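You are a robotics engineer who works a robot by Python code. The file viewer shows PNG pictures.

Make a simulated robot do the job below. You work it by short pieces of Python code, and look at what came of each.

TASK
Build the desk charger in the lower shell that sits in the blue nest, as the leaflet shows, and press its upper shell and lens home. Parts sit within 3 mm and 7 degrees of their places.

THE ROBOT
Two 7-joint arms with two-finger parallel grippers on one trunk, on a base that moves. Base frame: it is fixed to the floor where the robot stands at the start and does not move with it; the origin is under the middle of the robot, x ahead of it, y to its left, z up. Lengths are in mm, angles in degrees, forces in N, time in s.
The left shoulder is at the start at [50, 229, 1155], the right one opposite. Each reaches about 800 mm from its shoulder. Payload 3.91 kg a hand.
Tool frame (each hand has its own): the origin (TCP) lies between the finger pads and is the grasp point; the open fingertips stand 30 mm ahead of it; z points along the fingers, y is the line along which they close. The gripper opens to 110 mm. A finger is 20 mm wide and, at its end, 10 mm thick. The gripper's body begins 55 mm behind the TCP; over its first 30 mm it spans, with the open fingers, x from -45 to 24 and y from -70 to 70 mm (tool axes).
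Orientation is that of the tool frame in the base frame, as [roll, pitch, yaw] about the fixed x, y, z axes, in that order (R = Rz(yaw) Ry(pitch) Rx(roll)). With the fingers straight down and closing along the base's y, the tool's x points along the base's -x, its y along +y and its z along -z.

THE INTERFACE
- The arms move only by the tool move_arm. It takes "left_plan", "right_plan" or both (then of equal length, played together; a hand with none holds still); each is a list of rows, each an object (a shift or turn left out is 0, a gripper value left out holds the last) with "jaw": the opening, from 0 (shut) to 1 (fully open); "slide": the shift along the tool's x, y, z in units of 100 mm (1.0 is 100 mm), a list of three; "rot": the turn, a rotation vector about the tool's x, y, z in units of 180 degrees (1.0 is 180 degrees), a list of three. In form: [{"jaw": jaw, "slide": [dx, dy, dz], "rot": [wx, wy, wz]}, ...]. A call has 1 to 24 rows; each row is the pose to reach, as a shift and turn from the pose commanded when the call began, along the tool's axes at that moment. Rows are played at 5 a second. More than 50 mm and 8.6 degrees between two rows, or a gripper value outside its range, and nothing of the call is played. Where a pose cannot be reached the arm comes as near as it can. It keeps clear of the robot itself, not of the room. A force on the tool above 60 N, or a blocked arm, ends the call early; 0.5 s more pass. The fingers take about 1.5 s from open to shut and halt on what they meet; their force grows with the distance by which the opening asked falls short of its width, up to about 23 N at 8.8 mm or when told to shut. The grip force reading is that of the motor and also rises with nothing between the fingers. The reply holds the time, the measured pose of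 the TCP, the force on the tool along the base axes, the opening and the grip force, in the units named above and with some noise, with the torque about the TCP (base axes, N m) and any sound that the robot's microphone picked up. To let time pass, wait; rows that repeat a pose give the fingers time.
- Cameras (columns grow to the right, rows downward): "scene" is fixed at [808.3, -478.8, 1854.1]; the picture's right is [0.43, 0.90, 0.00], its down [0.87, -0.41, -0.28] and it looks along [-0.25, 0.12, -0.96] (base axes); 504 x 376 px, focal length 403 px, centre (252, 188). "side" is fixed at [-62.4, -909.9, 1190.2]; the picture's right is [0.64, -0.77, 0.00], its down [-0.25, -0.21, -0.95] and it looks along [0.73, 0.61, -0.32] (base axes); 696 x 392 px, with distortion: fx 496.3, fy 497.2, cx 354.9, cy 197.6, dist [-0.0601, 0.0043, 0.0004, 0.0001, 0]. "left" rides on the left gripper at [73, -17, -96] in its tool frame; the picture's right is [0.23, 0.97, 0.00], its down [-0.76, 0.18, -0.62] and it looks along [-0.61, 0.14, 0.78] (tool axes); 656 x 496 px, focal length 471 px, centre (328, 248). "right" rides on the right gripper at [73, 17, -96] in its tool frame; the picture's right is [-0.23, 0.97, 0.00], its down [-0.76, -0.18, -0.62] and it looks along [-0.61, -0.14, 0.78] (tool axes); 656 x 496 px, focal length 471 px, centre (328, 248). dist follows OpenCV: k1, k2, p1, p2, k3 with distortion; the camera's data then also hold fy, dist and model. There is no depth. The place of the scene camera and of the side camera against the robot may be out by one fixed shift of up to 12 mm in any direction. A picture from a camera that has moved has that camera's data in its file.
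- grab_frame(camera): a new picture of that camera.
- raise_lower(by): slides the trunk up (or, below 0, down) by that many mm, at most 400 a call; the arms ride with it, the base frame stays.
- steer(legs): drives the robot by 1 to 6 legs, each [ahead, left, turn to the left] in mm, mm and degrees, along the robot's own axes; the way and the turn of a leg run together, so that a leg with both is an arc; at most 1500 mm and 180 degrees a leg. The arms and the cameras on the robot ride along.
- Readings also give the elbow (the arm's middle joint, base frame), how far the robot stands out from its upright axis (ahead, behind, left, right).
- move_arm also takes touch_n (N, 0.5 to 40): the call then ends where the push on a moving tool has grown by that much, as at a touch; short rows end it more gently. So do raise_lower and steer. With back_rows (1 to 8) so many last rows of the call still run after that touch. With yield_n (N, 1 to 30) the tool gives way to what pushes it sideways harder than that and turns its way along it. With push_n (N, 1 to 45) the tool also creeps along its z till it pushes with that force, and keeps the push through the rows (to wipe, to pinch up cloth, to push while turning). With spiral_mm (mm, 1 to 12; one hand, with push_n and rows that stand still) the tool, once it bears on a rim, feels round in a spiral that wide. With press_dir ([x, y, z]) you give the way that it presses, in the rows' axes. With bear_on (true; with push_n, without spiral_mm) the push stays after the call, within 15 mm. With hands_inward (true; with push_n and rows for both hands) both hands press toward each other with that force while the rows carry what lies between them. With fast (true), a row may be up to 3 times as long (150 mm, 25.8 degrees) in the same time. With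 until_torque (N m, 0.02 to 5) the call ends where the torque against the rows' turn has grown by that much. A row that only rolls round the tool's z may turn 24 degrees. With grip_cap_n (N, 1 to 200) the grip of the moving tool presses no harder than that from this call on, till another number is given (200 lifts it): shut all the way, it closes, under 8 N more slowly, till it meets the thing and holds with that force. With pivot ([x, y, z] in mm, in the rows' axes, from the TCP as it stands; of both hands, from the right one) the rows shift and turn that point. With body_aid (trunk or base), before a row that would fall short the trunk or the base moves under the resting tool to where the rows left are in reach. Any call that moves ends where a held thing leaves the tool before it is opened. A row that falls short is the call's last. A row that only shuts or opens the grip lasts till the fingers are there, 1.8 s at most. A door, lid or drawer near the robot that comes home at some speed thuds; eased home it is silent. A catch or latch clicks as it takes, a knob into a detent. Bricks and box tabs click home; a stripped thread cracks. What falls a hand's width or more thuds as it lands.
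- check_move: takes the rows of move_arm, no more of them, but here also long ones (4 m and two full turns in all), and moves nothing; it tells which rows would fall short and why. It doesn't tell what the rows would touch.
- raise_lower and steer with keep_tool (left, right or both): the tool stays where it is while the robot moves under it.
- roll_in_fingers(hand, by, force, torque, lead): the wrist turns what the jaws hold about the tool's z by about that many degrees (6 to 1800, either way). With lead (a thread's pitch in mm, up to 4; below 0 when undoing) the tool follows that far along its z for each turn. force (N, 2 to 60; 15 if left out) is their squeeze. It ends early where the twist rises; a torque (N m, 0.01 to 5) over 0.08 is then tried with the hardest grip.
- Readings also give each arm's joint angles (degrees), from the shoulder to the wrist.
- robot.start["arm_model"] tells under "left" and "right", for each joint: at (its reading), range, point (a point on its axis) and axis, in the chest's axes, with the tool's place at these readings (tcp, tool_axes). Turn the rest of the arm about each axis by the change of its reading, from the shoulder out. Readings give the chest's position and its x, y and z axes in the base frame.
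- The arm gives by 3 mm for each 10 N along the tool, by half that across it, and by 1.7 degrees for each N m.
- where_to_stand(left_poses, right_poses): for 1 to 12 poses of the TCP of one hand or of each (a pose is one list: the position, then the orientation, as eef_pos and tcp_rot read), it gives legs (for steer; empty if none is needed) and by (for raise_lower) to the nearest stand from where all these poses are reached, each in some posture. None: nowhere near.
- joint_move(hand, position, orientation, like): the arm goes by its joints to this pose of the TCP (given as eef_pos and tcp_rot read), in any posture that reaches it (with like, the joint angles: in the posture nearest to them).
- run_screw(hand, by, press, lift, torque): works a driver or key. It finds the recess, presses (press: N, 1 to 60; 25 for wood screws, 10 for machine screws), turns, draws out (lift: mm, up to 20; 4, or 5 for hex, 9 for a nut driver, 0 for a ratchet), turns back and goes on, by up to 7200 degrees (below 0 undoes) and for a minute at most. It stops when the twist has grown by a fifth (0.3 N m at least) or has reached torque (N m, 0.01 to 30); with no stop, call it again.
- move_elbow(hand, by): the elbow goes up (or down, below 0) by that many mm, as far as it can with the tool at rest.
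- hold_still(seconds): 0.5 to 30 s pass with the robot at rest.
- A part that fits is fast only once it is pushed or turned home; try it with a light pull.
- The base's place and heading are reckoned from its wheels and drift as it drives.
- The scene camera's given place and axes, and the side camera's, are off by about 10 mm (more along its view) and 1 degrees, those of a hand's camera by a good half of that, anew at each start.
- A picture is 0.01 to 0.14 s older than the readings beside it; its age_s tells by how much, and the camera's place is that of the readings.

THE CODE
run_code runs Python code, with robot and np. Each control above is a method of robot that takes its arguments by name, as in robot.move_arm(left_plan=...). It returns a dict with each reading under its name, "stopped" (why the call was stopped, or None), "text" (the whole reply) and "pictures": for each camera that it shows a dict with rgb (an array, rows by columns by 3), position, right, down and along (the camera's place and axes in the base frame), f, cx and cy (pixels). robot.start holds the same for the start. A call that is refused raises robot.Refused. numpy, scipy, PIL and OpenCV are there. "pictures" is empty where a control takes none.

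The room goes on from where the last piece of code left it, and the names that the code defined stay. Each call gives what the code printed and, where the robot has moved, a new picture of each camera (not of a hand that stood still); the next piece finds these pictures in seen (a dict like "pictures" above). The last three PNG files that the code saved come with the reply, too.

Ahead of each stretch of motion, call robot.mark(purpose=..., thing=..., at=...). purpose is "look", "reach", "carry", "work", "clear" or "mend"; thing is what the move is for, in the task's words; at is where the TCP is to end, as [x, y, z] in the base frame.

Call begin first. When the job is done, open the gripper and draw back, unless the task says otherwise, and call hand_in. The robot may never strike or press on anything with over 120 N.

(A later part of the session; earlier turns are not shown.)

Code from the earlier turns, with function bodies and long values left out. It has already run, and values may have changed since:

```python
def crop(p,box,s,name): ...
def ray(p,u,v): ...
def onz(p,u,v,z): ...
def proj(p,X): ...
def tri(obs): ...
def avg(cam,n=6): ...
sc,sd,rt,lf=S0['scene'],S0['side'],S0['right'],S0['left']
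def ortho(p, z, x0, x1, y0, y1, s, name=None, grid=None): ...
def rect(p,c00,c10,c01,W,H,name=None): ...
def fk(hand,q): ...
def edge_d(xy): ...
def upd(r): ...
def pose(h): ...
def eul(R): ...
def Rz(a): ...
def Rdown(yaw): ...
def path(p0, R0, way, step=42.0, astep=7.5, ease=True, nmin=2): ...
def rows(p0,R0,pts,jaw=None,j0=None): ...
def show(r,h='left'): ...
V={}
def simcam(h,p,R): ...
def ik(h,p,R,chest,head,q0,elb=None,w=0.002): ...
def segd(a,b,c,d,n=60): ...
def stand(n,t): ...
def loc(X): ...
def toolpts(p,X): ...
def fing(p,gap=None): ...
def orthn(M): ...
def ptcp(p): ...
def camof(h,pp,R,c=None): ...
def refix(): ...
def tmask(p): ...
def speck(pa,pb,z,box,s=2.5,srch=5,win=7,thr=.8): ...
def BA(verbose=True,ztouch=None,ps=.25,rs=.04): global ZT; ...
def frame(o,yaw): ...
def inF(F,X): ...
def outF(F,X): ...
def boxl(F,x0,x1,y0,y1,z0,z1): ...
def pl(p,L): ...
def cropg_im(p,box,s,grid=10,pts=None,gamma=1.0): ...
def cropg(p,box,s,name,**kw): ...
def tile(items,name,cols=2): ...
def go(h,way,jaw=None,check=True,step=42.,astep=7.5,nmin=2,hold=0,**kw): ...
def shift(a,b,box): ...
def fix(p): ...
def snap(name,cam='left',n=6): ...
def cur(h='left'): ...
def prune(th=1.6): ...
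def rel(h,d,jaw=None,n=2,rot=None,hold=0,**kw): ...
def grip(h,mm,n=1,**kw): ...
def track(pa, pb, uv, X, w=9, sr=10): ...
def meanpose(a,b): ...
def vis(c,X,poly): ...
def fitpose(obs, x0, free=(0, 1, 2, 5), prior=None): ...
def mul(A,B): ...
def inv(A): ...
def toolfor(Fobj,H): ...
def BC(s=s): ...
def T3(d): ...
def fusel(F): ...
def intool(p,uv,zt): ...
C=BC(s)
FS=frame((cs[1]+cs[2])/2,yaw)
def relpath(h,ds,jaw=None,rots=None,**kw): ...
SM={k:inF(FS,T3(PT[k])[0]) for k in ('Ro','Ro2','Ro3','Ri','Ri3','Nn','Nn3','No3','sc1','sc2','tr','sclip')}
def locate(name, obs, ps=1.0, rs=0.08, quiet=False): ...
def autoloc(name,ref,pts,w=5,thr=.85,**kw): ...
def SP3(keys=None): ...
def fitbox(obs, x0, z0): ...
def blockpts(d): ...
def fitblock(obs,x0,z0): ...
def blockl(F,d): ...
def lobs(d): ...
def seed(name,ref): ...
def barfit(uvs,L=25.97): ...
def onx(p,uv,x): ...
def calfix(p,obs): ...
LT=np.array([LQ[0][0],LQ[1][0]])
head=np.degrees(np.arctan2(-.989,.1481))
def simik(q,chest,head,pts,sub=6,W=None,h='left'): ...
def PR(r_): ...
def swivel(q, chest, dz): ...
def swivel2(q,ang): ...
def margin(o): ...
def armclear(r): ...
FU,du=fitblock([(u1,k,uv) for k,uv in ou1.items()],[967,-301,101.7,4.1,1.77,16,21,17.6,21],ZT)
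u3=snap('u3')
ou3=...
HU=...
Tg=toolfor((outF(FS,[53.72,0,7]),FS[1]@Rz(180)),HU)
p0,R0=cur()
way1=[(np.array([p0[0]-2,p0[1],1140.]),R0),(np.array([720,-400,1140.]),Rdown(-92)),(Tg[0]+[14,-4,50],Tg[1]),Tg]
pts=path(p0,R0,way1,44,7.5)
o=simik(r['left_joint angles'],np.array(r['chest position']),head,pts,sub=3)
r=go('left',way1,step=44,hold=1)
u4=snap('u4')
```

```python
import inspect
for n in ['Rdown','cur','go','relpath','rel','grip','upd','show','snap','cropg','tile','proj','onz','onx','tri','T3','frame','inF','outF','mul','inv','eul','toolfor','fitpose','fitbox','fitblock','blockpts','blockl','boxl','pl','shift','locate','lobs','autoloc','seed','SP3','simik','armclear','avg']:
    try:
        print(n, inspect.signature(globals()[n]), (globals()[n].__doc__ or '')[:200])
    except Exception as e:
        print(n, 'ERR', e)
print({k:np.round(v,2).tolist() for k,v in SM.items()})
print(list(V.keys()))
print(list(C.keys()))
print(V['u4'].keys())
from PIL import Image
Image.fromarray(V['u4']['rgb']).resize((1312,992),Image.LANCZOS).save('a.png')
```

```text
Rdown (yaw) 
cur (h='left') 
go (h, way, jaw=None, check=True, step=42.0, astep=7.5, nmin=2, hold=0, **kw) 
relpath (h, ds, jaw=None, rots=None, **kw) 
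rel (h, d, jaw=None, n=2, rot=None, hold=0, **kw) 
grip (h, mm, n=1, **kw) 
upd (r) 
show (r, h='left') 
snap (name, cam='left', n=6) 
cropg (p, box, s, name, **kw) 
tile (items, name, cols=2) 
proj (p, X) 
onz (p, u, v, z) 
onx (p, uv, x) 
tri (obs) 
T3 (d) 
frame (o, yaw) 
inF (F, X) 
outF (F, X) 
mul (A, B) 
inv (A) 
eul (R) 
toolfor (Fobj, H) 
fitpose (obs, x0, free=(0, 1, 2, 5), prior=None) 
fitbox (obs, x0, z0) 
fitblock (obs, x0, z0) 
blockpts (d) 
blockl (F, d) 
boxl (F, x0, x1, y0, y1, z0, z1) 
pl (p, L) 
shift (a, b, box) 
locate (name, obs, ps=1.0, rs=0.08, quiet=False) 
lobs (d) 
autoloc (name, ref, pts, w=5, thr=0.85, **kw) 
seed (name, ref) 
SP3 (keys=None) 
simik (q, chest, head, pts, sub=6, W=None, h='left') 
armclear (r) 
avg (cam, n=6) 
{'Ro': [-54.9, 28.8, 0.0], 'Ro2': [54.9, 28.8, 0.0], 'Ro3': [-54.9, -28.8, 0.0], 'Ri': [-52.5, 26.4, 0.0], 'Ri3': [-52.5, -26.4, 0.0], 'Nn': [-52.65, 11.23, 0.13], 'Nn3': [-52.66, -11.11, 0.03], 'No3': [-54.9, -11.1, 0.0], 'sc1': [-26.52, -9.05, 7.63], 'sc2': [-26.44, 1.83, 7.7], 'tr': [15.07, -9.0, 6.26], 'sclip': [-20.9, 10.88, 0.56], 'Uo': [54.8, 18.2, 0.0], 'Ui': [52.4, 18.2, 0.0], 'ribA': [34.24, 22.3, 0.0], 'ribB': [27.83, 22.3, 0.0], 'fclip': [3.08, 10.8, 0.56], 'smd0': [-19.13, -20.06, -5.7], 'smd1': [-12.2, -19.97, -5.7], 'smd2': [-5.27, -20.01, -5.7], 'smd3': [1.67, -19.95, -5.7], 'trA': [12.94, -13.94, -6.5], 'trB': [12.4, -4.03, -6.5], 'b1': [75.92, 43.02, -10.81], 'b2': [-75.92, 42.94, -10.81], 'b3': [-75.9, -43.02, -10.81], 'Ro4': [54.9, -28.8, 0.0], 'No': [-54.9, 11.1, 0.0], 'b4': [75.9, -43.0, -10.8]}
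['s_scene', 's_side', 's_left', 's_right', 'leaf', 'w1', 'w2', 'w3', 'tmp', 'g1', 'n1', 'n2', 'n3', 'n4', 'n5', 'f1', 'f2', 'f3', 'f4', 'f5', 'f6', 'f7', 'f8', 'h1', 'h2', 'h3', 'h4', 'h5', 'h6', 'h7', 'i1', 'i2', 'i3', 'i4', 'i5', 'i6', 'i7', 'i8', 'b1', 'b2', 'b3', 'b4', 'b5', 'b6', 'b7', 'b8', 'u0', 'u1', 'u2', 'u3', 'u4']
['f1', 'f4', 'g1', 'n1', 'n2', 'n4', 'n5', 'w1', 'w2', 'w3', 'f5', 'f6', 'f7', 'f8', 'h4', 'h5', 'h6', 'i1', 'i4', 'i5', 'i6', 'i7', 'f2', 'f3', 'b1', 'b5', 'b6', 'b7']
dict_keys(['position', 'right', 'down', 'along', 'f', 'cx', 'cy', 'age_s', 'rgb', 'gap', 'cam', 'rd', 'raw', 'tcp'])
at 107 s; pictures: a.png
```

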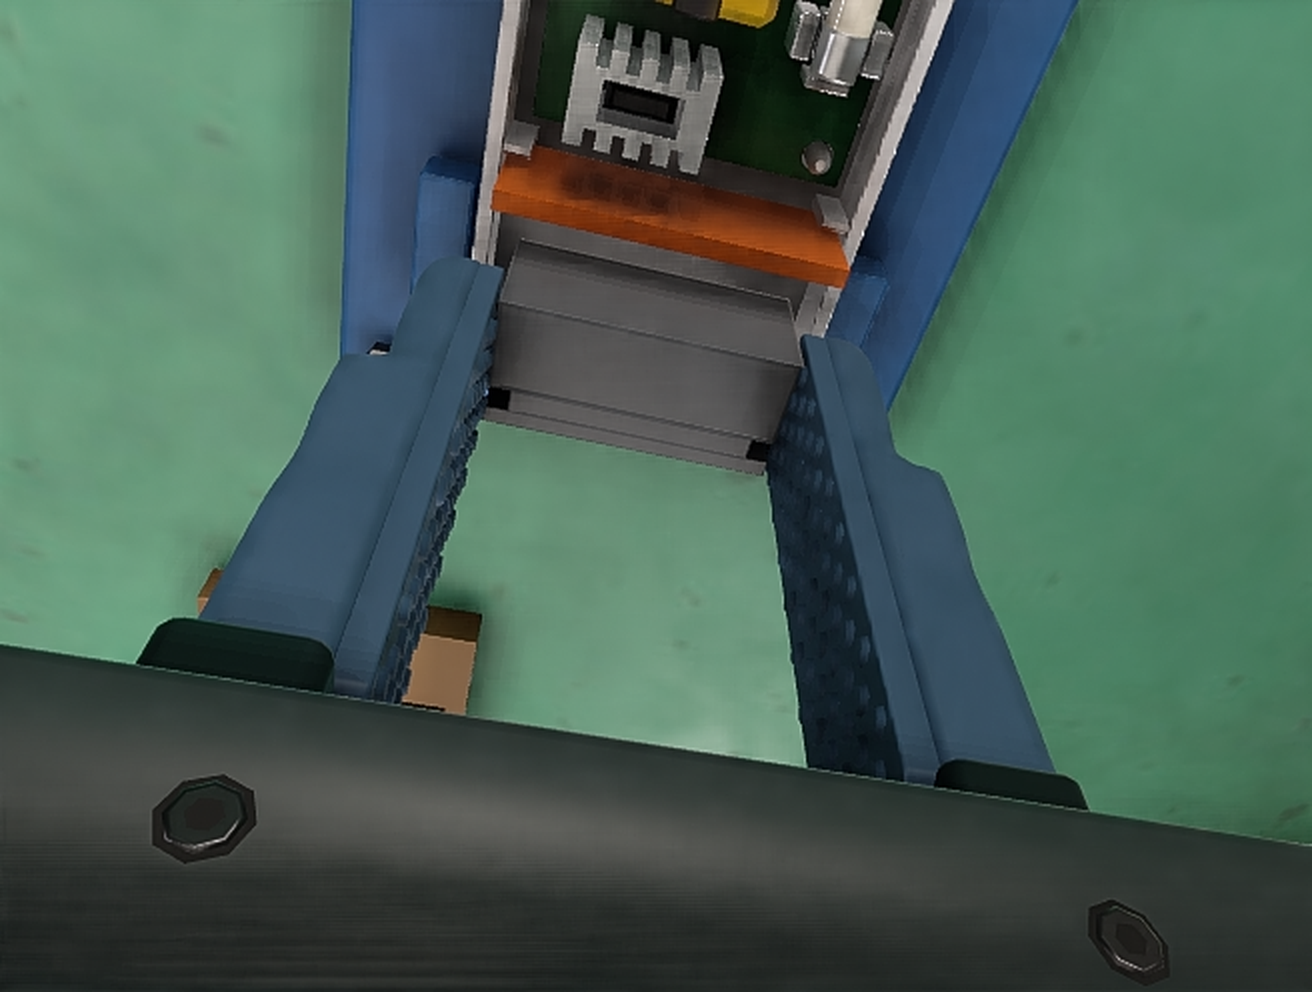

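```python
SM['ribB3']=np.array([27.83,-22.3,0.]); SM['ribA3']=np.array([34.24,-22.3,0.])
p=V['u4']
keys=['tr','fclip','ribB','ribB3','ribA','ribA3']
for k in keys: print(k, np.round(proj(p,outF(FS,SM[k])),1))
print(FS)
print(p['tcp'])
import dis
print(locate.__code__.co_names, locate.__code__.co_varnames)
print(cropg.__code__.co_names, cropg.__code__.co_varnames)
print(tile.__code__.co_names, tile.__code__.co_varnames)
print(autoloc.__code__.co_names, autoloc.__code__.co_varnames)
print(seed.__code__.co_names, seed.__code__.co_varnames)
cropg(p,(230,0,340,110),9,'a.png')
cropg(p,(370,0,480,180),6,'b.png')
```

```text
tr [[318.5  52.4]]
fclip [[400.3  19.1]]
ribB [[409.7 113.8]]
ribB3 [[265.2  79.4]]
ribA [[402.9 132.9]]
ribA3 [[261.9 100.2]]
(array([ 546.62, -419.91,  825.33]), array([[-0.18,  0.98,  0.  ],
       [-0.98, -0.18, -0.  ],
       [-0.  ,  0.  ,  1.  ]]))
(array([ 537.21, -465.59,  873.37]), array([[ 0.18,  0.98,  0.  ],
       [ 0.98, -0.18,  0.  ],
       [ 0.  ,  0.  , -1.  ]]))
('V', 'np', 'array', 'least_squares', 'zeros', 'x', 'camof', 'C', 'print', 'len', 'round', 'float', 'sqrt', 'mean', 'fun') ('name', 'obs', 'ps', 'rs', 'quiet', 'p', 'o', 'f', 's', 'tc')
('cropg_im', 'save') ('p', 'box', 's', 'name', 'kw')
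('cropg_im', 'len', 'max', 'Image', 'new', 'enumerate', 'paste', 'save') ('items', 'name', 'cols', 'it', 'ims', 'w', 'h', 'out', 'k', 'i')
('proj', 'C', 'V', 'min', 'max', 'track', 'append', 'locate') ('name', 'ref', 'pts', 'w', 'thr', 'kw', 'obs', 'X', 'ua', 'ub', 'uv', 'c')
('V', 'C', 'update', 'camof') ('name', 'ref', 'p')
at 107 s; pictures: a.png, b.png
```

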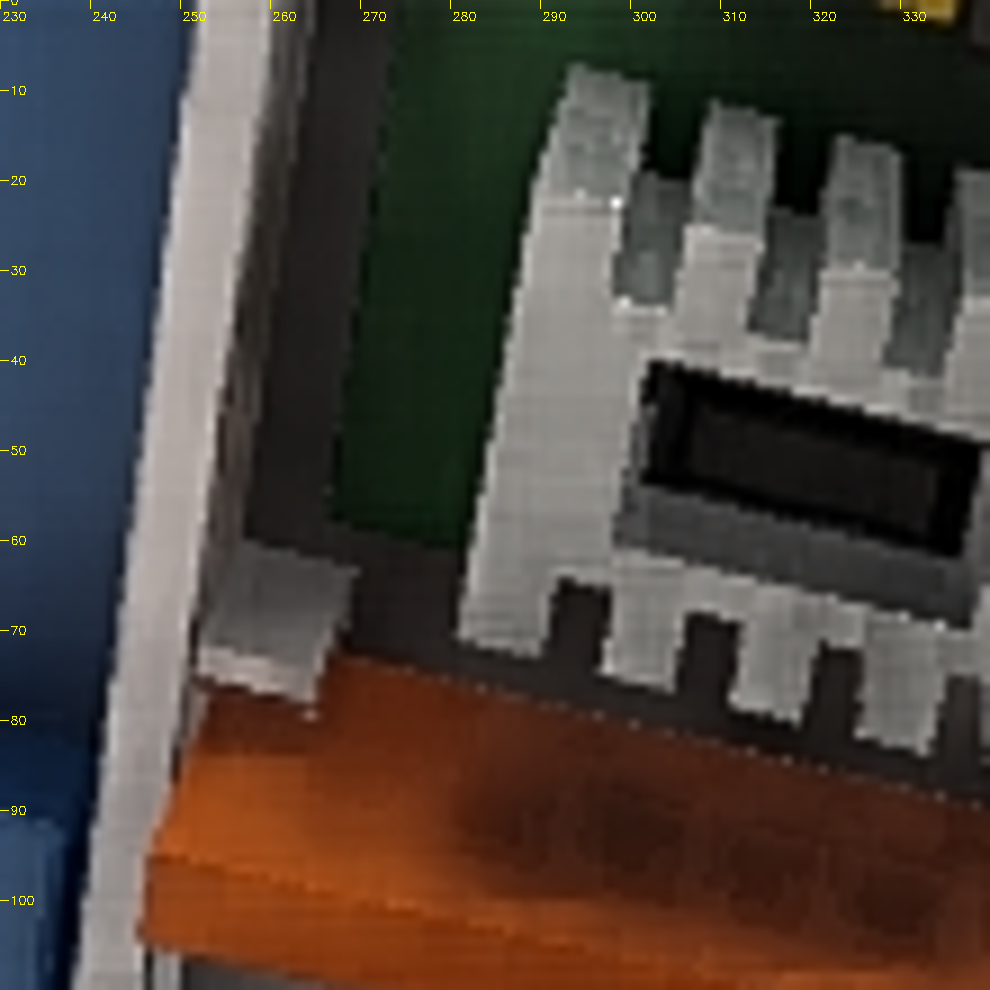

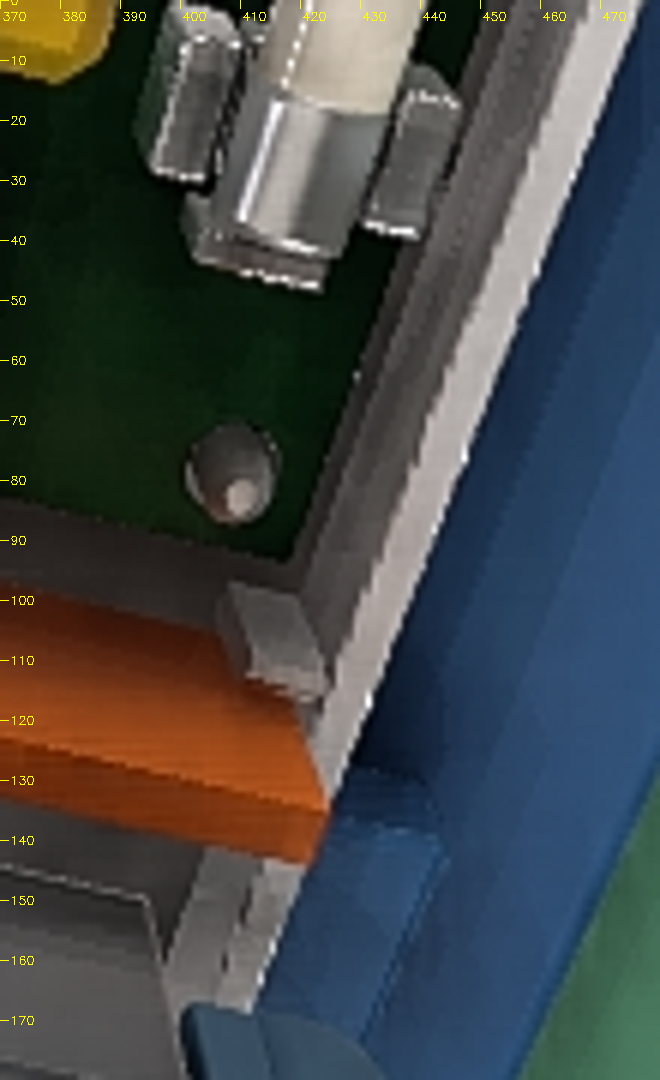

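```python
its=[]
for n in ['h4','h6','b5','b7','i4','f8']:
    q=C[n]
    uv=proj(q,outF(FS,np.array([24.,20,-3])))[0]
    uv2=proj(q,outF(FS,np.array([26.,-22,-3])))[0]
    print(n,np.round(uv),np.round(uv2), np.round(inF(FS,q['position']),1))
Image.fromarray(np.vstack([np.hstack([C['h4']['rgb'],C['h6']['rgb']]),np.hstack([C['b5']['rgb'],C['b7']['rgb']])])).save('a.png')
print(np.round(inF(FS,V['u4']['position']),1))
```

```text
h4 [406. 174.] [286. 155.] [-50.2 -22.3 142.8]
h6 [405. 208.] [275. 187.] [-52.  -20.9 124.1]
b5 [337. 176.] [365.  52.] [ 43.9 -58.4 141.1]
b7 [338. 194.] [369.  59.] [ 43.6 -56.  125.7]
i4 [333. 307.] [234. 295.] [-115.2  -12.4  139.1]
f8 [227. 115.] [234. -22.] [  2.9 -51.1 153.6]
[-21.6 -13.9 139. ]
at 107 s; pictures: a.png
```

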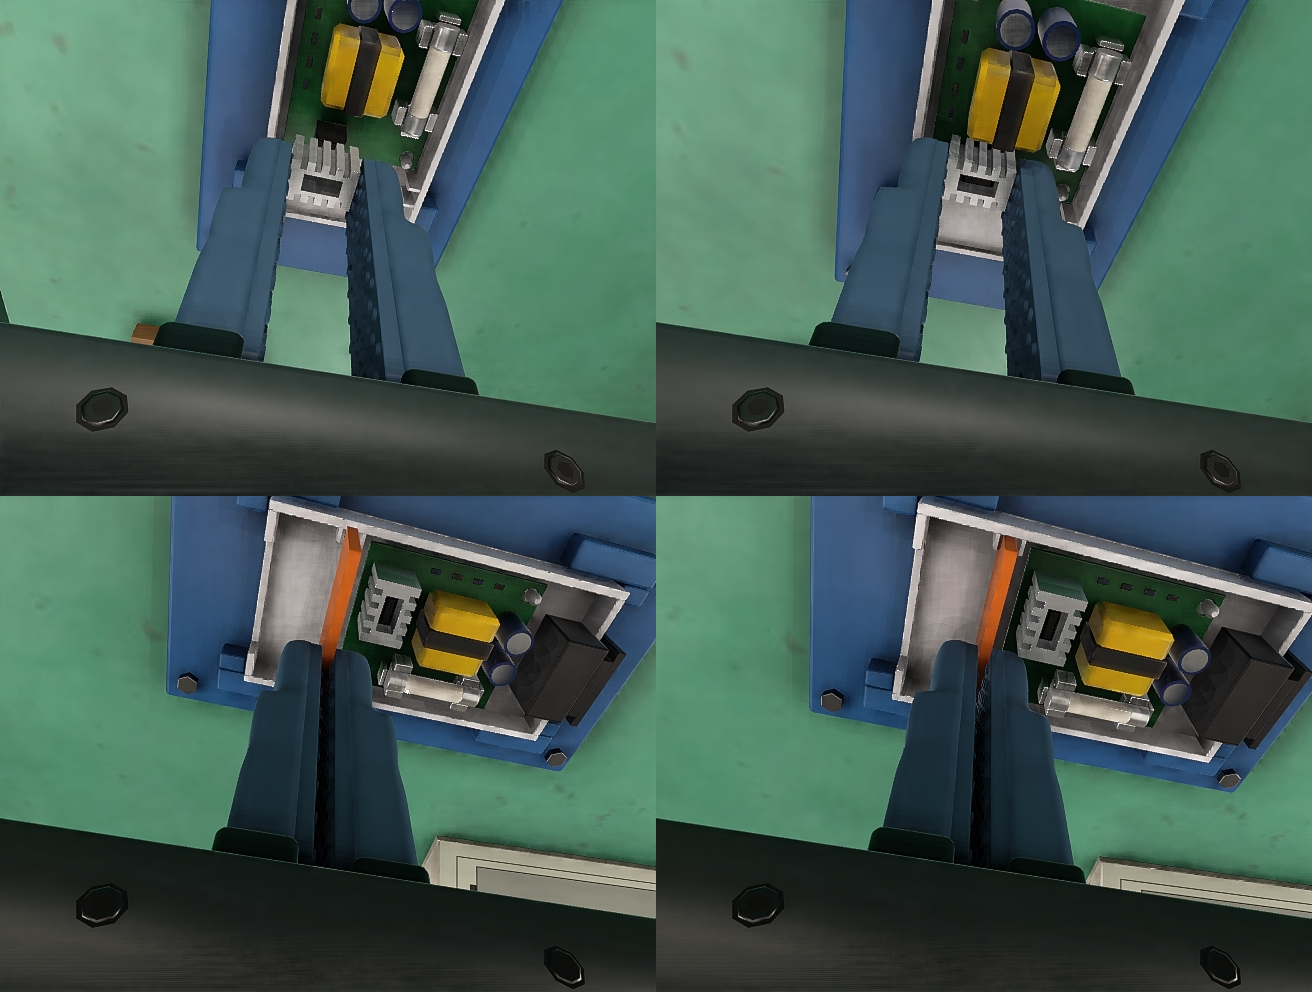

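```python
cropg(C['b7'],(335,25,445,135),9,'a.png',gamma=0.7)
cropg(C['b5'],(330,20,440,130),9,'b.png',gamma=0.7)
cropg(C['h4'],(370,120,450,200),11,'c.png',gamma=0.7)
```

```text
at 107 s; pictures: a.png, b.png, c.png
```

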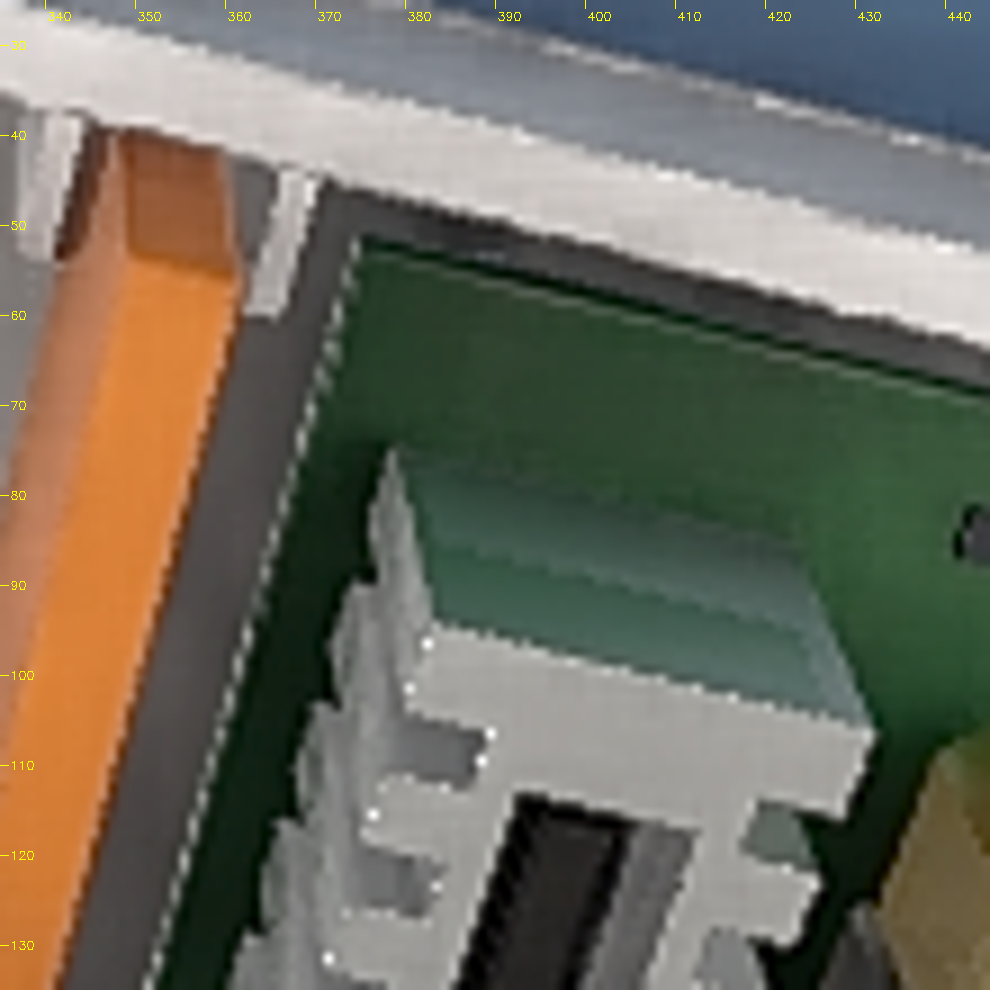

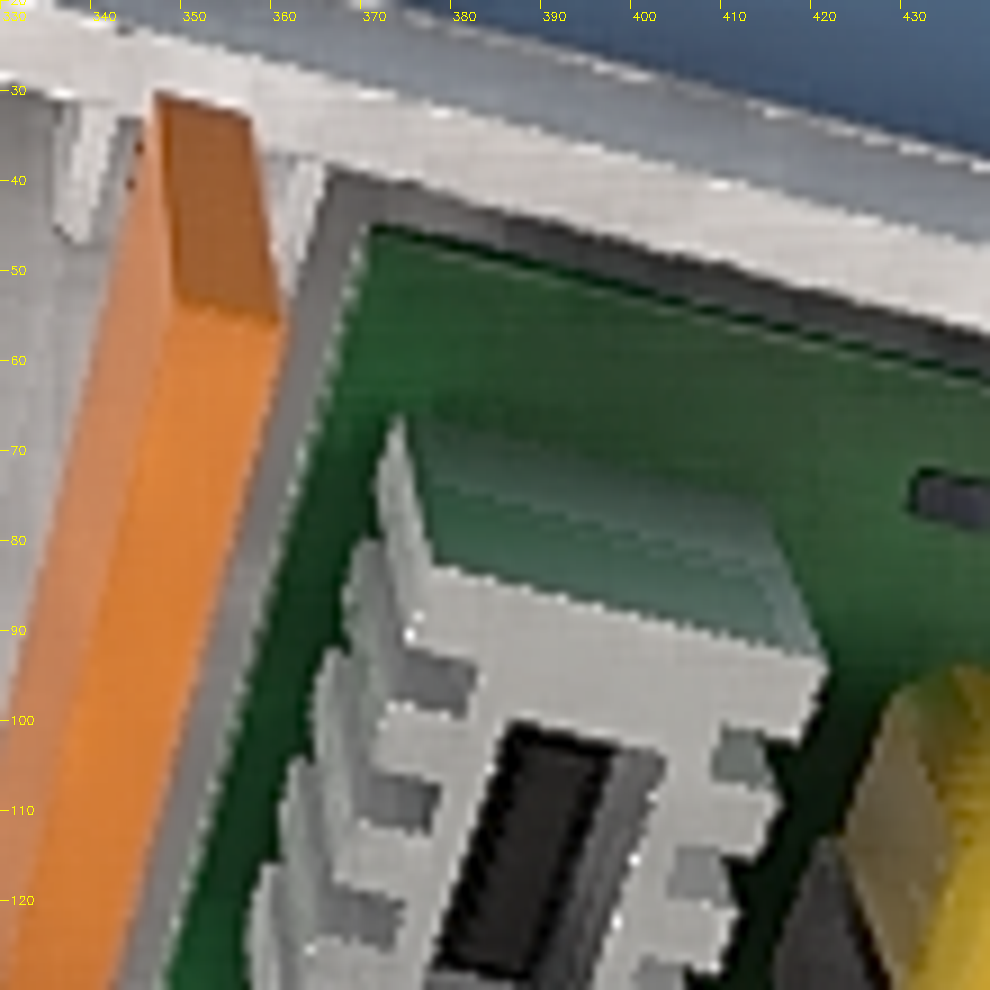

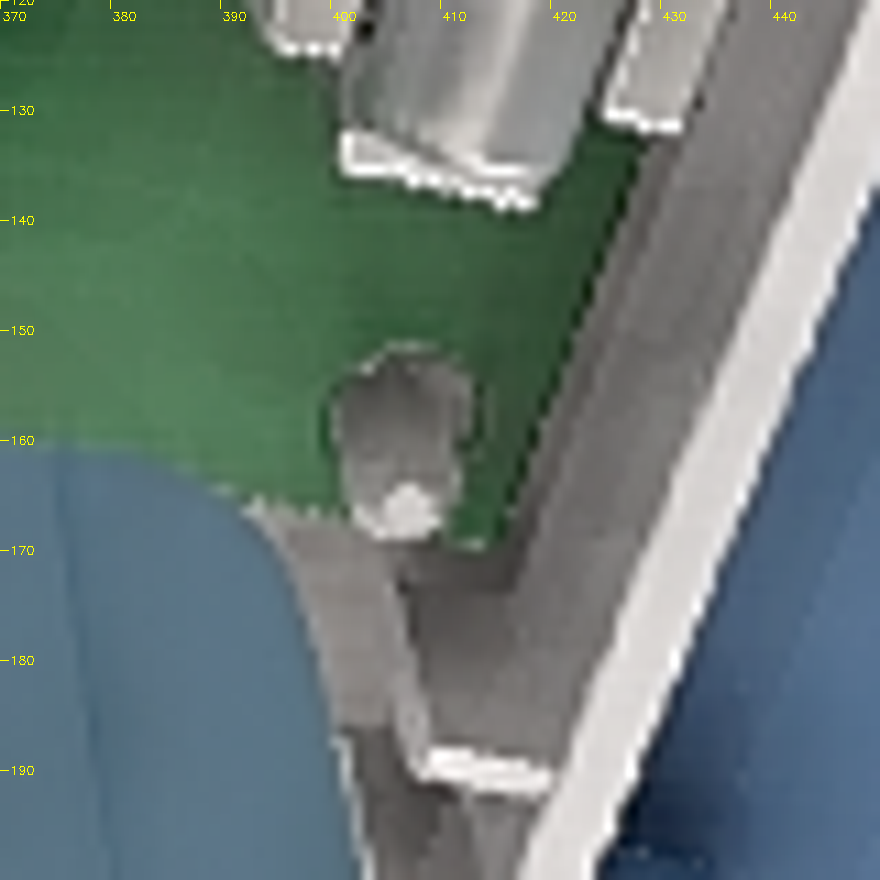

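```python
Z0=FS[0][2]
def f_on(v,uv,z): return np.round(inF(FS,onz(C[v],uv[0],uv[1],Z0+z)),2)
for z in (0,-0.5,-1):
    print(z,'ribB3 b7',f_on('b7',(364.3,60.3),z),'ribB h4',f_on('h4',(408,189.2),z))
print('hs+',f_on('b7',(382.8,93.7),9.4),f_on('b5',(377.6,82.5),9.4))
print('hs-',f_on('b7',(432.5,106.3),9.4),f_on('b5',(422.3,93.6),9.4))
print('pcb',f_on('b7',(375,53.3),-6.5),f_on('b5',(371,46.5),-6.5),f_on('h4',(414.5,170),-6.5))
for z in (0,-1,-2,1): print('pin',z,f_on('h4',(407.3,166.2),z))

def edge_obs(p,segs,rng=3.0,n=14,pol=None):
    import cv2
    from scipy.ndimage import map_coordinates, gaussian_filter
    im=gaussian_filter(p['rgb'].astype(float).mean(2),0.5)
    out=[]
    for si,(A,B,pl_) in enumerate(segs):
        A=np.array(A,float);B=np.array(B,float)
        for t in np.linspace(0,1,n):
            X=A+(B-A)*t
            uv=proj(p,X)[0]; d=proj(p,X+(B-A)/np.linalg.norm(B-A))[0]-uv; d/=np.linalg.norm(d); nn=np.array([-d[1],d[0]])
            if not(4<uv[0]<652 and 4<uv[1]<492): continue
            s=np.arange(-rng-1,rng+1.01,0.1)
            pr=0
            for k in (-1.5,-0.5,0.5,1.5):
                P=uv[None]+s[:,None]*nn[None]+k*d[None]
                pr=pr+map_coordinates(im,[P[:,1]-0.5,P[:,0]-0.5],order=1,mode='nearest')/4
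            g=(pr[20:]-pr[:-20]); ss=s[10:-10]
            g=g*pl_ if pl_ else abs(g)
            i=np.argmax(g)
            if g[i]<10: continue
            m=(abs(ss-ss[i])<1.2); w=np.clip(g[m]-0.6*g[i],0,None)
            out.append((si,X,uv+nn*np.sum(ss[m]*w)/w.sum(),nn,g[i]))
    return out
def rimsegs(u0,u1):
    return [(outF(FS,np.array([u0,v,0.])),outF(FS,np.array([u1,v,0.])),s) for v,s in ((-28.8,-1),(-26.4,1),(26.4,-1),(28.8,1))]
for n,(a,b) in (('h4',(-25,15)),('h6',(-25,15))):
    eo=edge_obs(C[n],rimsegs(a,b))
    for si in range(4):
        e=[(np.dot(o[2]-proj(C[n],o[1])[0],o[3])) for o in eo if o[0]==si]
        print(n,si,len(e),np.round(np.mean(e),2),np.round(np.std(e),2))
eo=edge_obs(V['u4'],rimsegs(5,25))
for si in range(4):
    e=[(np.dot(o[2]-proj(V['u4'],o[1])[0],o[3])) for o in eo if o[0]==si]
    print('u4',si,len(e),np.round(np.mean(e),2),np.round(np.std(e),2))
```

```text
0 ribB3 b7 [ 27.52 -22.24   0.  ] ribB h4 [28.14 21.78  0.  ]
-0.5 ribB3 b7 [ 27.45 -22.1   -0.5 ] ribB h4 [28.41 21.93 -0.5 ]
-1 ribB3 b7 [ 27.39 -21.97  -1.  ] ribB h4 [28.69 22.09 -1.  ]
hs+ [ 22.03 -18.08   9.4 ] [ 21.93 -18.06   9.4 ]
hs- [  8.87 -17.92   9.4 ] [  8.8  -18.02   9.4 ]
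pcb [ 24.39 -22.91  -6.5 ] [ 24.3  -22.96  -6.5 ] [23.64 23.53 -6.5 ]
pin 0 [19.58 18.69  0.  ]
pin -1 [20.07 18.98 -1.  ]
pin -2 [20.56 19.27 -2.  ]
pin 1 [19.1  18.41  1.  ]
h4 0 12 1.58 0.2
h4 1 12 1.22 0.4
h4 2 14 0.21 0.14
h4 3 14 0.39 0.07
h6 0 12 2.4 0.11
h6 1 12 2.23 0.65
h6 2 14 0.0 0.13
h6 3 14 0.27 0.16
u4 0 11 0.32 0.14
u4 1 11 0.77 0.14
u4 2 14 -1.52 0.16
u4 3 14 -1.35 0.12
at 107 s; pictures: none, as the robot has not moved
```

```python
def allrim():
    S=[]
    for v,s in ((-28.8,-1),(-26.4,1),(26.4,-1),(28.8,1)):
        S.append((outF(FS,np.array([-48,v,0.])),outF(FS,np.array([24,v,0.])),0))
    return S
def rimmeas(p,u0=-45,u1=24):
    res=[]
    for v in (-28.8,-26.4,26.4,28.8):
        A=outF(FS,np.array([u0,v,0.]));B=outF(FS,np.array([u1,v,0.]))
        # polarity: bright rim lies toward the rim's centre line
        mid=(A+B)/2; uv=proj(p,mid)[0]; d=proj(p,mid+(B-A)/50)[0]-uv; d/=np.linalg.norm(d); nn=np.array([-d[1],d[0]])
        c=proj(p,outF(FS,np.array([(u0+u1)/2,np.sign(v)*27.6,0.])))[0]
        pol=np.sign(np.dot(c-uv,nn))
        eo=edge_obs(p,[(A,B,pol)],n=30)
        vv=np.array([inF(FS,onz(p,o[2][0],o[2][1],Z0))[1] for o in eo])
        if len(vv)>5:
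            m=np.median(vv); res.append((round(m,2),round(float(np.median(abs(vv-m))),2),len(vv)))
        else: res.append(None)
    return res
for n in C:
    try: print(n,np.round(inF(FS,C[n]['position'])),rimmeas(C[n]), 'dz',np.round(C[n]['position']-V[n]['position'],1))
    except Exception as e: print(n,e)
print('u4',rimmeas(V['u4'],5,25))
```

```text
f1 [ 255. -131.  152.] [None, None, None, None] dz [ 0.2 -0.2  0.2]
f4 [  5. -53. 136.] [(np.float64(-29.0), 0.01, 17), (np.float64(-26.55), 0.02, 21), (np.float64(26.71), 0.06, 16), (np.float64(28.97), 0.04, 19)] dz [-0.  -0.5 -0.2]
g1 [221.   4. 106.] [None, None, None, None] dz [ 0.8  0.3 -0.5]
n1 [-109.   46.  157.] [(np.float64(-28.8), 0.02, 30), (np.float64(-26.4), 0.03, 30), (np.float64(26.61), 0.05, 20), (np.float64(28.95), 0.04, 18)] dz [0.1 0.1 0.8]
n2 [-74. -17. 140.] [(np.float64(-29.02), 0.03, 25), (np.float64(-26.14), 0.35, 22), (np.float64(27.35), 0.1, 22), (np.float64(28.95), 0.04, 23)] dz [-0.   0.6 -0.7]
n4 [-75. -18. 123.] [(np.float64(-28.95), 0.04, 21), (np.float64(-26.52), 0.15, 19), (np.float64(26.61), 0.06, 21), (np.float64(28.97), 0.02, 21)] dz [-0.1  0.1  0. ]
n5 [-82. -25. 155.] [(np.float64(-28.98), 0.03, 17), (np.float64(-26.5), 0.09, 29), (np.float64(26.62), 0.02, 22), (np.float64(28.98), 0.02, 23)] dz [-0.5 -0.6 -0.8]
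w1 [119. -70. 239.] [None, None, None, None] dz [-0.4  0.1  0.6]
w2 [219. -15. 172.] [None, None, None, None] dz [-0.  -0.1  0.2]
w3 [222.   3. 120.] [None, None, None, None] dz [-0.  -0.4 -0.3]
f5 [  5. -50. 126.] [(np.float64(-28.9), 0.02, 15), (np.float64(-26.44), 0.02, 20), (np.float64(26.83), 0.1, 19), (np.float64(29.09), 0.04, 17)] dz [-0.1 -0.1  0.6]
f6 [  4. -51. 124.] [(np.float64(-28.94), 0.01, 17), (np.float64(-26.48), 0.02, 21), (np.float64(26.75), 0.05, 17), (np.float64(29.0), 0.06, 19)] dz [-1.   0.2 -0.1]
f7 [  4. -51. 121.] [(np.float64(-28.86), 0.02, 18), (np.float64(-26.41), 0.04, 22), (np.float64(26.82), 0.03, 16), (np.float64(29.05), 0.03, 15)] dz [-1.4 -0.1 -0.3]
f8 [  3. -51. 154.] [(np.float64(-29.02), 0.01, 7), (np.float64(-26.56), 0.02, 11), (np.float64(26.45), 0.06, 21), (np.float64(28.88), 0.03, 22)] dz [-0.9 -0.8 -0.1]
h4 [-50. -22. 143.] [(np.float64(-29.27), 0.04, 17), (np.float64(-26.76), 0.08, 18), (np.float64(26.32), 0.04, 24), (np.float64(28.68), 0.02, 25)] dz [-1.8 -0.8 -0.1]
h5 [-52. -21. 138.] [(np.float64(-29.38), 0.02, 16), (np.float64(-26.98), 0.07, 17), (np.float64(26.23), 0.05, 26), (np.float64(28.6), 0.02, 26)] dz [-1.5  0.   0.3]
h6 [-52. -21. 124.] [(np.float64(-29.4), 0.02, 15), (np.float64(-27.02), 0.09, 15), (np.float64(26.36), 0.03, 27), (np.float64(28.73), 0.03, 27)] dz [-1.5  0.6  0.9]
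i1 [344.  58. 148.] [None, None, (np.float64(26.83), 1.13, 7), (np.float64(29.7), 0.86, 6)] dz [0.1 0.4 0.7]
i4 [-115.  -12.  139.] [None, None, (np.float64(26.59), 0.07, 16), (np.float64(28.92), 0.06, 12)] dz [-1.1 -0.3 -0.1]
i5 [-117.  -13.  134.] [None, None, (np.float64(26.65), 0.05, 16), (np.float64(28.97), 0.06, 11)] dz [-0.4 -0.9  0.2]
i6 [-117.  -12.  122.] [None, None, (np.float64(26.67), 0.05, 15), (np.float64(28.98), 0.06, 15)] dz [-0.6  0.4  0.5]
i7 [-117.  -13.  122.] [None, None, (np.float64(26.65), 0.06, 14), (np.float64(28.97), 0.07, 14)] dz [-0.6  0.5  0.6]
f2 [ 252. -117.  119.] [None, None, None, None] dz [ 0.4 -0.5  0.2]
f3 [ 252. -117.  112.] [None, None, None, None] dz [-0.  -0.6  0.6]
b1 [ 190. -106.  127.] [None, None, None, None] dz [-0.7 -0.8  0.3]
b5 [ 44. -58. 141.] [(np.float64(-28.79), 0.03, 30), (np.float64(-26.36), 0.02, 30), (np.float64(26.79), 0.05, 24), (np.float64(29.21), 0.02, 24)] dz [-0.5 -1.4 -0.5]
b6 [ 43. -55. 138.] [(np.float64(-28.79), 0.02, 30), (np.float64(-26.37), 0.03, 30), (np.float64(26.79), 0.06, 24), (np.float64(29.21), 0.02, 24)] dz [0.4 0.4 0.1]
b7 [ 44. -56. 126.] [(np.float64(-28.7), 0.02, 30), (np.float64(-26.28), 0.03, 30), (np.float64(26.91), 0.06, 21), (np.float64(29.29), 0.02, 21)] dz [-0.3  1.6 -0.2]
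u4 [(np.float64(-28.89), 0.02, 24), (np.float64(-26.62), 0.01, 25), (np.float64(26.88), 0.04, 30), (np.float64(29.21), 0.03, 30)]
at 107 s; pictures: none, as the robot has not moved
```

```python
def edgemeas(p,F,A,B,inside,axis,rng=3.0,n=12):
    A=np.array(A,float);B=np.array(B,float);z=A[2]
    Aw,Bw=outF(F,A),outF(F,B)
    mid=(Aw+Bw)/2; uv=proj(p,mid)[0]; d=proj(p,mid+(Bw-Aw)/50)[0]-uv; d/=np.linalg.norm(d); nn=np.array([-d[1],d[0]])
    c=proj(p,outF(F,(A+B)/2+np.array(inside,float)))[0]
    eo=edge_obs(p,[(Aw,Bw,np.sign(np.dot(c-uv,nn)))],n=n,rng=rng)
    vv=np.array([inF(F,onz(p,o[2][0],o[2][1],F[0][2]+z))[axis] for o in eo])
    if len(vv)<3: return None
    m=np.median(vv); return (round(float(m),2),round(float(np.median(abs(vv-m))),2),len(vv))
for n in ['b5','b6','b7']:
    p=C[n]
    print(n,'out',edgemeas(p,FS,(55,-27,0),(55,-19.5,0),(-1,0,0),0),edgemeas(p,FS,(55,19.5,0),(55,27,0),(-1,0,0),0),
      'in',edgemeas(p,FS,(52.5,-25,0),(52.5,-19.5,0),(1,0,0),0),edgemeas(p,FS,(52.5,19.5,0),(52.5,25,0),(1,0,0),0),
      '-U out',edgemeas(p,FS,(-55,-27,0),(-55,-15,0),(1,0,0),0), 'in',edgemeas(p,FS,(-52.5,-25,0),(-52.5,-15,0),(-1,0,0),0))
    print('   hs u edges',edgemeas(p,FS,(22,-17.5,9.4),(22,-16.3,9.4),(-1,0,0),0),edgemeas(p,FS,(8.85,-17.5,9.4),(8.85,-16.3,9.4),(1,0,0),0),'v',edgemeas(p,FS,(10,-18,9.4),(21,-18,9.4),(0,1,0),1))
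    print('   ribB3',edgemeas(p,FS,(27,-25.5,0),(27,-23,0),(1,0,0),0),edgemeas(p,FS,(28.3,-25.5,0),(28.3,-23,0),(-1,0,0),0), 'pcb',edgemeas(p,FS,(24.3,-21,-6.5),(24.3,0,-6.5),(1,0,0),0))
p=V['u4']
print('u4 hs u edges',edgemeas(p,FS,(22,-17.5,9.4),(22,-16.3,9.4),(-1,0,0),0),edgemeas(p,FS,(8.85,-17.5,9.4),(8.85,-16.3,9.4),(1,0,0),0),'v',edgemeas(p,FS,(10,-18,9.4),(21,-18,9.4),(0,1,0),1))
print('   ribB3',edgemeas(p,FS,(26.5,-25.5,0),(26.5,-23,0),(1,0,0),0),edgemeas(p,FS,(27.8,-25.5,0),(27.8,-23,0),(-1,0,0),0), 'pcb',edgemeas(p,FS,(24,-21,-6.5),(24,20,-6.5),(1,0,0),0))
for nm,uv,z in (('ribB3',(265.5,76.3),0),('hs+',(280.7,71.2),9.4),('hs-',(289.3,21.8),9.4),('pcb-',(266,58),-6.5),('pcb+',(418.3,93.7),-6.5),('pin',(409.8,82.7),-1),('ribB',(410.7,111.5),0)):
    print(nm,np.round(inF(FS,onz(p,uv[0],uv[1],Z0+z)),2))
print('blk',inF(FS,mul(p['tcp'],HU)[0]))
cropg(C['b7'],(250,0,340,90),10,'a.png')
cropg(C['b7'],(220,150,310,240),10,'b.png')
```

```text
b5 out (54.91, 0.02, 12) (54.92, 0.01, 12) in (52.43, 0.06, 12) (52.28, 0.1, 12) -U out (-54.98, 0.02, 12) in (-52.62, 0.03, 12)
   hs u edges (22.46, 0.23, 12) (8.85, 0.01, 12) v (-18.04, 0.0, 12)
   ribB3 (27.01, 0.01, 12) (28.36, 0.24, 12) pcb (24.22, 0.05, 12)
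b6 out (54.94, 0.02, 10) (54.94, 0.01, 12) in (52.57, 0.08, 12) (52.39, 0.12, 12) -U out (-55.02, 0.01, 12) in (-52.67, 0.05, 12)
   hs u edges (22.52, 0.1, 12) (8.88, 0.0, 12) v (-18.03, 0.0, 12)
   ribB3 (27.0, 0.0, 12) (28.08, 0.05, 12) pcb (24.27, 0.02, 12)
b7 out (54.96, 0.01, 12) (54.97, 0.01, 12) in (52.53, 0.02, 12) (52.57, 0.17, 12) -U out (-55.11, 0.01, 9) in (-52.76, 0.06, 12)
   hs u edges (22.06, 0.02, 12) (8.88, 0.01, 12) v (-17.99, 0.01, 12)
   ribB3 (27.01, 0.01, 12) (28.05, 0.02, 12) pcb (24.23, 0.03, 12)
u4 hs u edges (21.34, 0.0, 12) (8.26, 0.04, 12) v (-18.02, 0.01, 12)
   ribB3 (26.46, 0.01, 12) (27.51, 0.01, 12) pcb (23.57, 0.02, 4)
ribB3 [ 26.93 -22.34   0.  ]
hs+ [ 21.34 -17.98   9.4 ]
hs- [  8.67 -17.96   9.4 ]
pcb- [ 23.81 -23.4   -6.5 ]
pcb+ [23.35 24.41 -6.5 ]
pin [19.14 19.38 -1.  ]
ribB [27.07 22.34  0.  ]
blk [52.82 -0.76  5.38]
at 107 s; pictures: a.png, b.png
```

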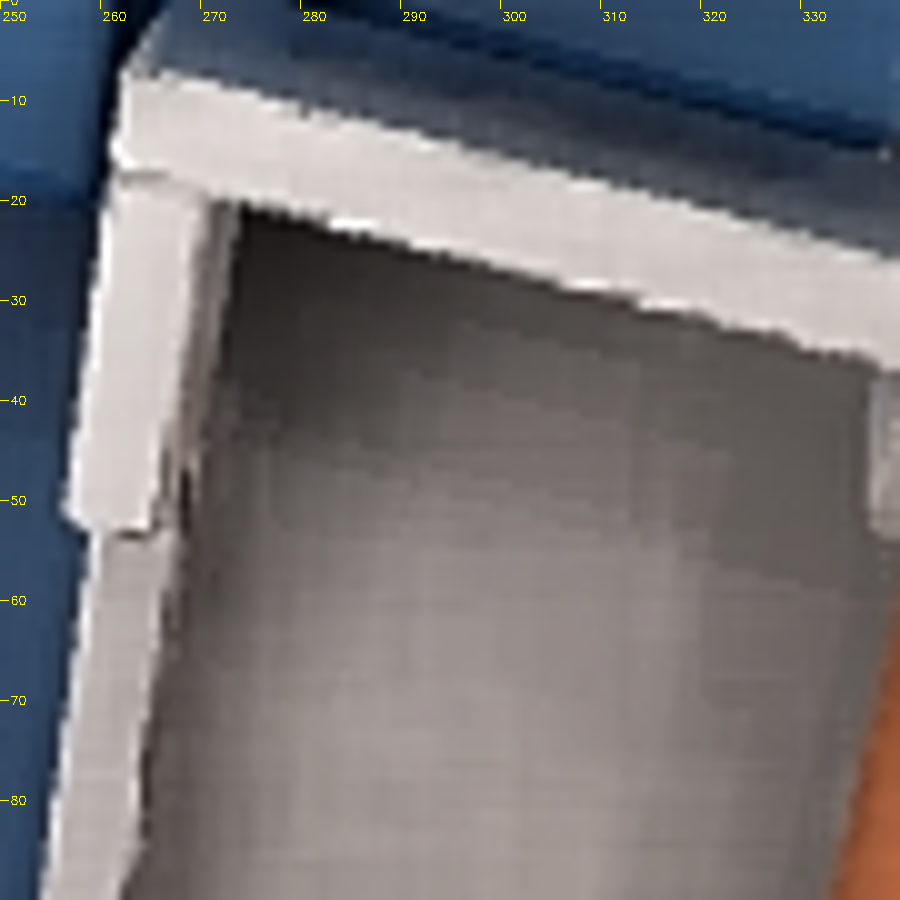

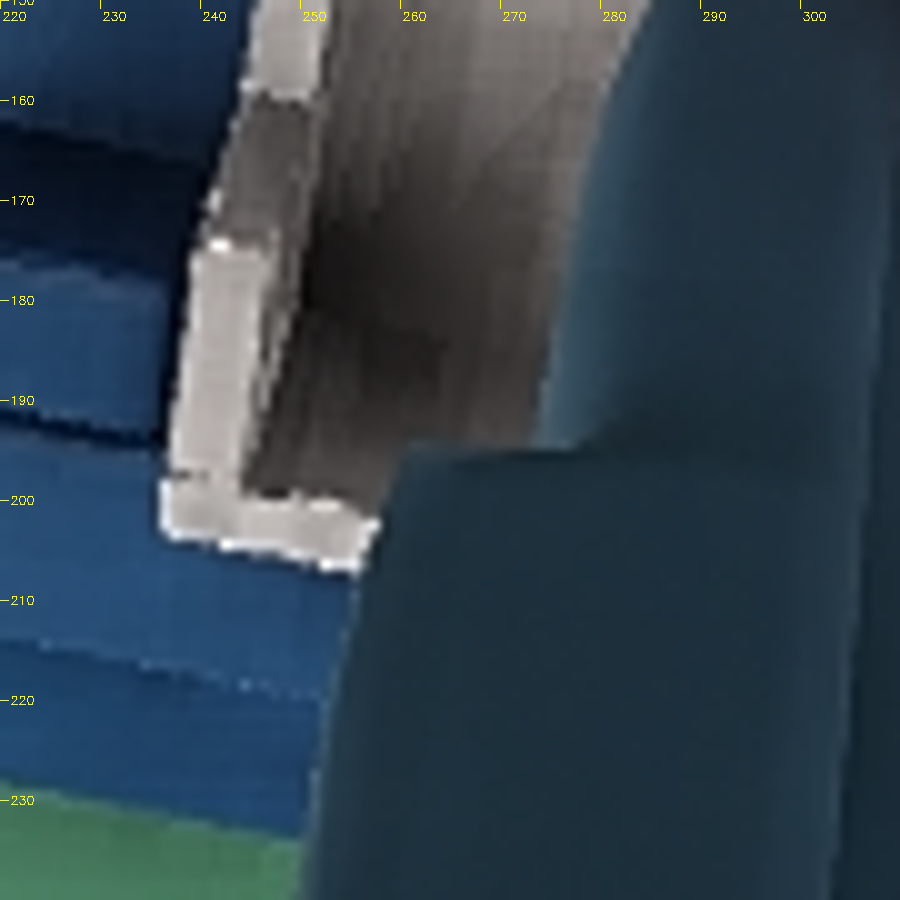

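```python
def locU(name):
    p=V[name]
    rm=rimmeas(p,5,24)
    vs=np.array([r[0] for r in rm]); 
    wid=((vs[3]-vs[0])+(vs[2]-vs[1]))/2; k=(57.98+53.15)/2/wid
    cam=inF(FS,p['position'])
    vc=cam[1]+(vs.mean()-cam[1])*k
    dz=cam[2]*(1-k)   # shell is this much higher than FS in the raw frame
    F2=(FS[0]+np.array([0,0,dz]),FS[1])
    out=[]
    for g in (-0.5,):
        a=edgemeas(p,F2,(27.01+g,-25.5+vc,0),(27.01+g,-23+vc,0),(1,0,0),0); b=edgemeas(p,F2,(28.05+g,-25.5+vc,0),(28.05+g,-23+vc,0),(-1,0,0),0)
        c=edgemeas(p,F2,(22.06+g,-17.6+vc,9.4),(22.06+g,-16.4+vc,9.4),(-1,0,0),0); d=edgemeas(p,F2,(8.87+g,-17.6+vc,9.4),(8.87+g,-16.4+vc,9.4),(1,0,0),0)
        out=[None if x is None else round(x[0]-r,2) for x,r in ((a,27.01),(b,28.05),(c,22.06),(d,8.87))]
    du_=np.median([o for o in out if o is not None])
    B=mul(p['tcp'],HU); b=inF(FS,B[0])-np.array([du_,vc,dz])
    print(name,'rim',vs,'k',round(k,4),'dz',round(dz,2),'u offs',out,'vc',round(vc,2),'block in shell',np.round(b,2),'eul',np.round(eul(FS[1].T@B[1]),2))
    return b
b=locU('u4')
d=FS[1]@np.array([(53.73-b[0])*0.9,(0-b[1])*0.9,1.3-b[2]])
print(d)
robot.mark(purpose='carry',thing='USB block',at=(cur()[0]+np.array([d[0],d[1],-16.7])).tolist())
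r=relpath('left',[d*0.6,d,d]); show(r)
snap('u5'); b=locU('u5')
```

```text
u4 rim [-28.89 -26.61  26.88  29.2 ] k 0.996 dz 0.56 u offs [-0.74, -0.73, -0.93, -0.76] vc 0.09 block in shell [53.57 -0.85  4.82] eul [  -0.24   -0.2  -179.84]
[ 0.73 -0.28 -3.52]
t 107.7 stop None pos [538.1, -466.5, 870.9] rot [179.9, -0.2, 79.7] F [0.1, -0.4, -0.6] T [0.01, 0.0, -0.04] gap 41.1 grip 22.6 q [50.6, 74.1, -87.7, 122.6, 60.1, -67.0, 35.7] elb [721.9, -265.2, 1190.0] chest [186.7, -214.7, 1253.6]
  >> left joints allow a turn about the tool's z of: [210.0, -140.0]
  >> stops so far: 1
  moved [ 1.26 -1.38 -2.53] [ 0.   -0.06 -0.07]
t 107.7 stop None pos [538.1, -466.5, 870.9] rot [179.9, -0.2, 79.7] F [0.1, -0.4, -0.6] T [0.01, 0.0, -0.04] gap 41.1 grip 22.6 q [50.6, 74.1, -87.7, 122.6, 60.1, -67.0, 35.7] elb [721.9, -265.2, 1190.0] chest [186.7, -214.7, 1253.6]
  >> left joints allow a turn about the tool's z of: [210.0, -140.0]
  >> stops so far: 1
u5 tcp [ 538.47 -466.97  870.84] [179.84  -0.21  79.67] cam-rd [ 1.24 -1.58 -0.21]
u5 rim [-28.42 -26.17  27.19  29.56] k 0.9981 dz 0.26 u offs [0.23, 0.24, 0.07, 0.14] vc 0.52 block in shell [53.76  0.24  2.59] eul [  -0.29   -0.21 -179.91]
at 108 s; pictures: scene, side
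```

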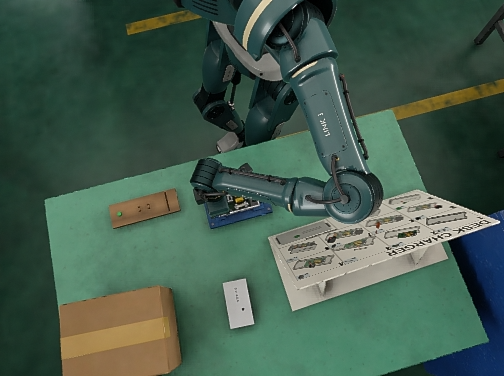

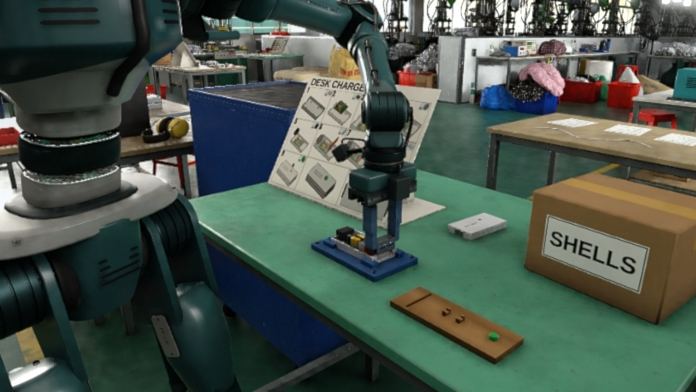

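```python
t=FS[1]@np.array([0,-0.15,0])
ds=[t+np.array([0,0,-z]) for z in (1.5,3,4.5,6.5,9,11.5,13,14.3,15.3)]
r=relpath('left',ds,touch_n=5); show(r)
print(r['text'][:600])
snap('u6'); b=locU('u6')
Image.fromarray(V['u6']['rgb']).resize((1312,992),Image.LANCZOS).save('a.png')
```

```text
t 109.7 stop None pos [538.2, -466.7, 856.4] rot [-180.0, -0.1, 79.7] F [0.3, -0.3, 4.4] T [0.02, 0.07, -0.04] gap 41.1 grip 23.0 q [49.2, 72.7, -88.3, 120.7, 58.6, -65.5, 35.9] elb [720.9, -269.5, 1183.0] chest [186.4, -214.4, 1253.7]
  >> left joints allow a turn about the tool's z of: [210.0, -140.0]
  >> stops so far: 1
  moved [ -0.51   0.12 -14.29] [-0.08  0.17  0.02]
t 109.7 stop None pos [538.2, -466.7, 856.4] rot [-180.0, -0.1, 79.7] F [0.3, -0.3, 4.4] T [0.02, 0.07, -0.04] gap 41.1 grip 23.0 q [49.2, 72.7, -88.3, 120.7, 58.6, -65.5, 35.9] elb [720.9, -269.5, 1183.0] chest [186.4, -214.4, 1253.7]
  >> left joints allow a turn about the tool's z of: [210.0, -140.0]
  >> stops so far: 1
time_s: 109.7
left_eef_pos: [538.2, -466.7, 856.4]
left_tcp_rot: [-180.0, -0.1, 79.7]
left_force: [0.3, -0.3, 4.4]
left_ft_torque: [0.02, 0.07, -0.04]
left_finger_gap: 41.1
left_grip_force: 23.0
left_joint angles: [49.2, 72.7, -88.3, 120.7, 58.6, -65.5, 35.9]
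left_elbow: [720.9, -269.5, 1183.0]
right_eef_pos: [-141.4, -624.6, 1181.7]
right_tcp_rot: [-180.0, 0.1, 98.5]
right_force: [-1.0, -0.1, 0.5]
right_ft_torque: [-0.01, 0.0, 0.01]
right_finger_gap: 110.0
right_grip_force: 0.1
right_joint angles: [-7.1, 113.6, 15.3, 114.3, -65.6, 86.9, -151.7]
right_elbow: [-306.2, -374.8, 1376.2]
left joint
u6 tcp [ 537.96 -466.86  856.55] [179.98  -0.09  79.69] cam-rd [-0.79 -0.53  0.49]
u6 rim [-28.3  -26.04  27.    29.32] k 1.0042 dz -0.52 u offs [-0.43, -0.41, -0.64, -0.45] vc 0.55 block in shell [ 54.45  -0.42 -10.91] eul [  -0.14   -0.1  -179.89]
at 110 s; pictures: scene, left, side, a.png
```

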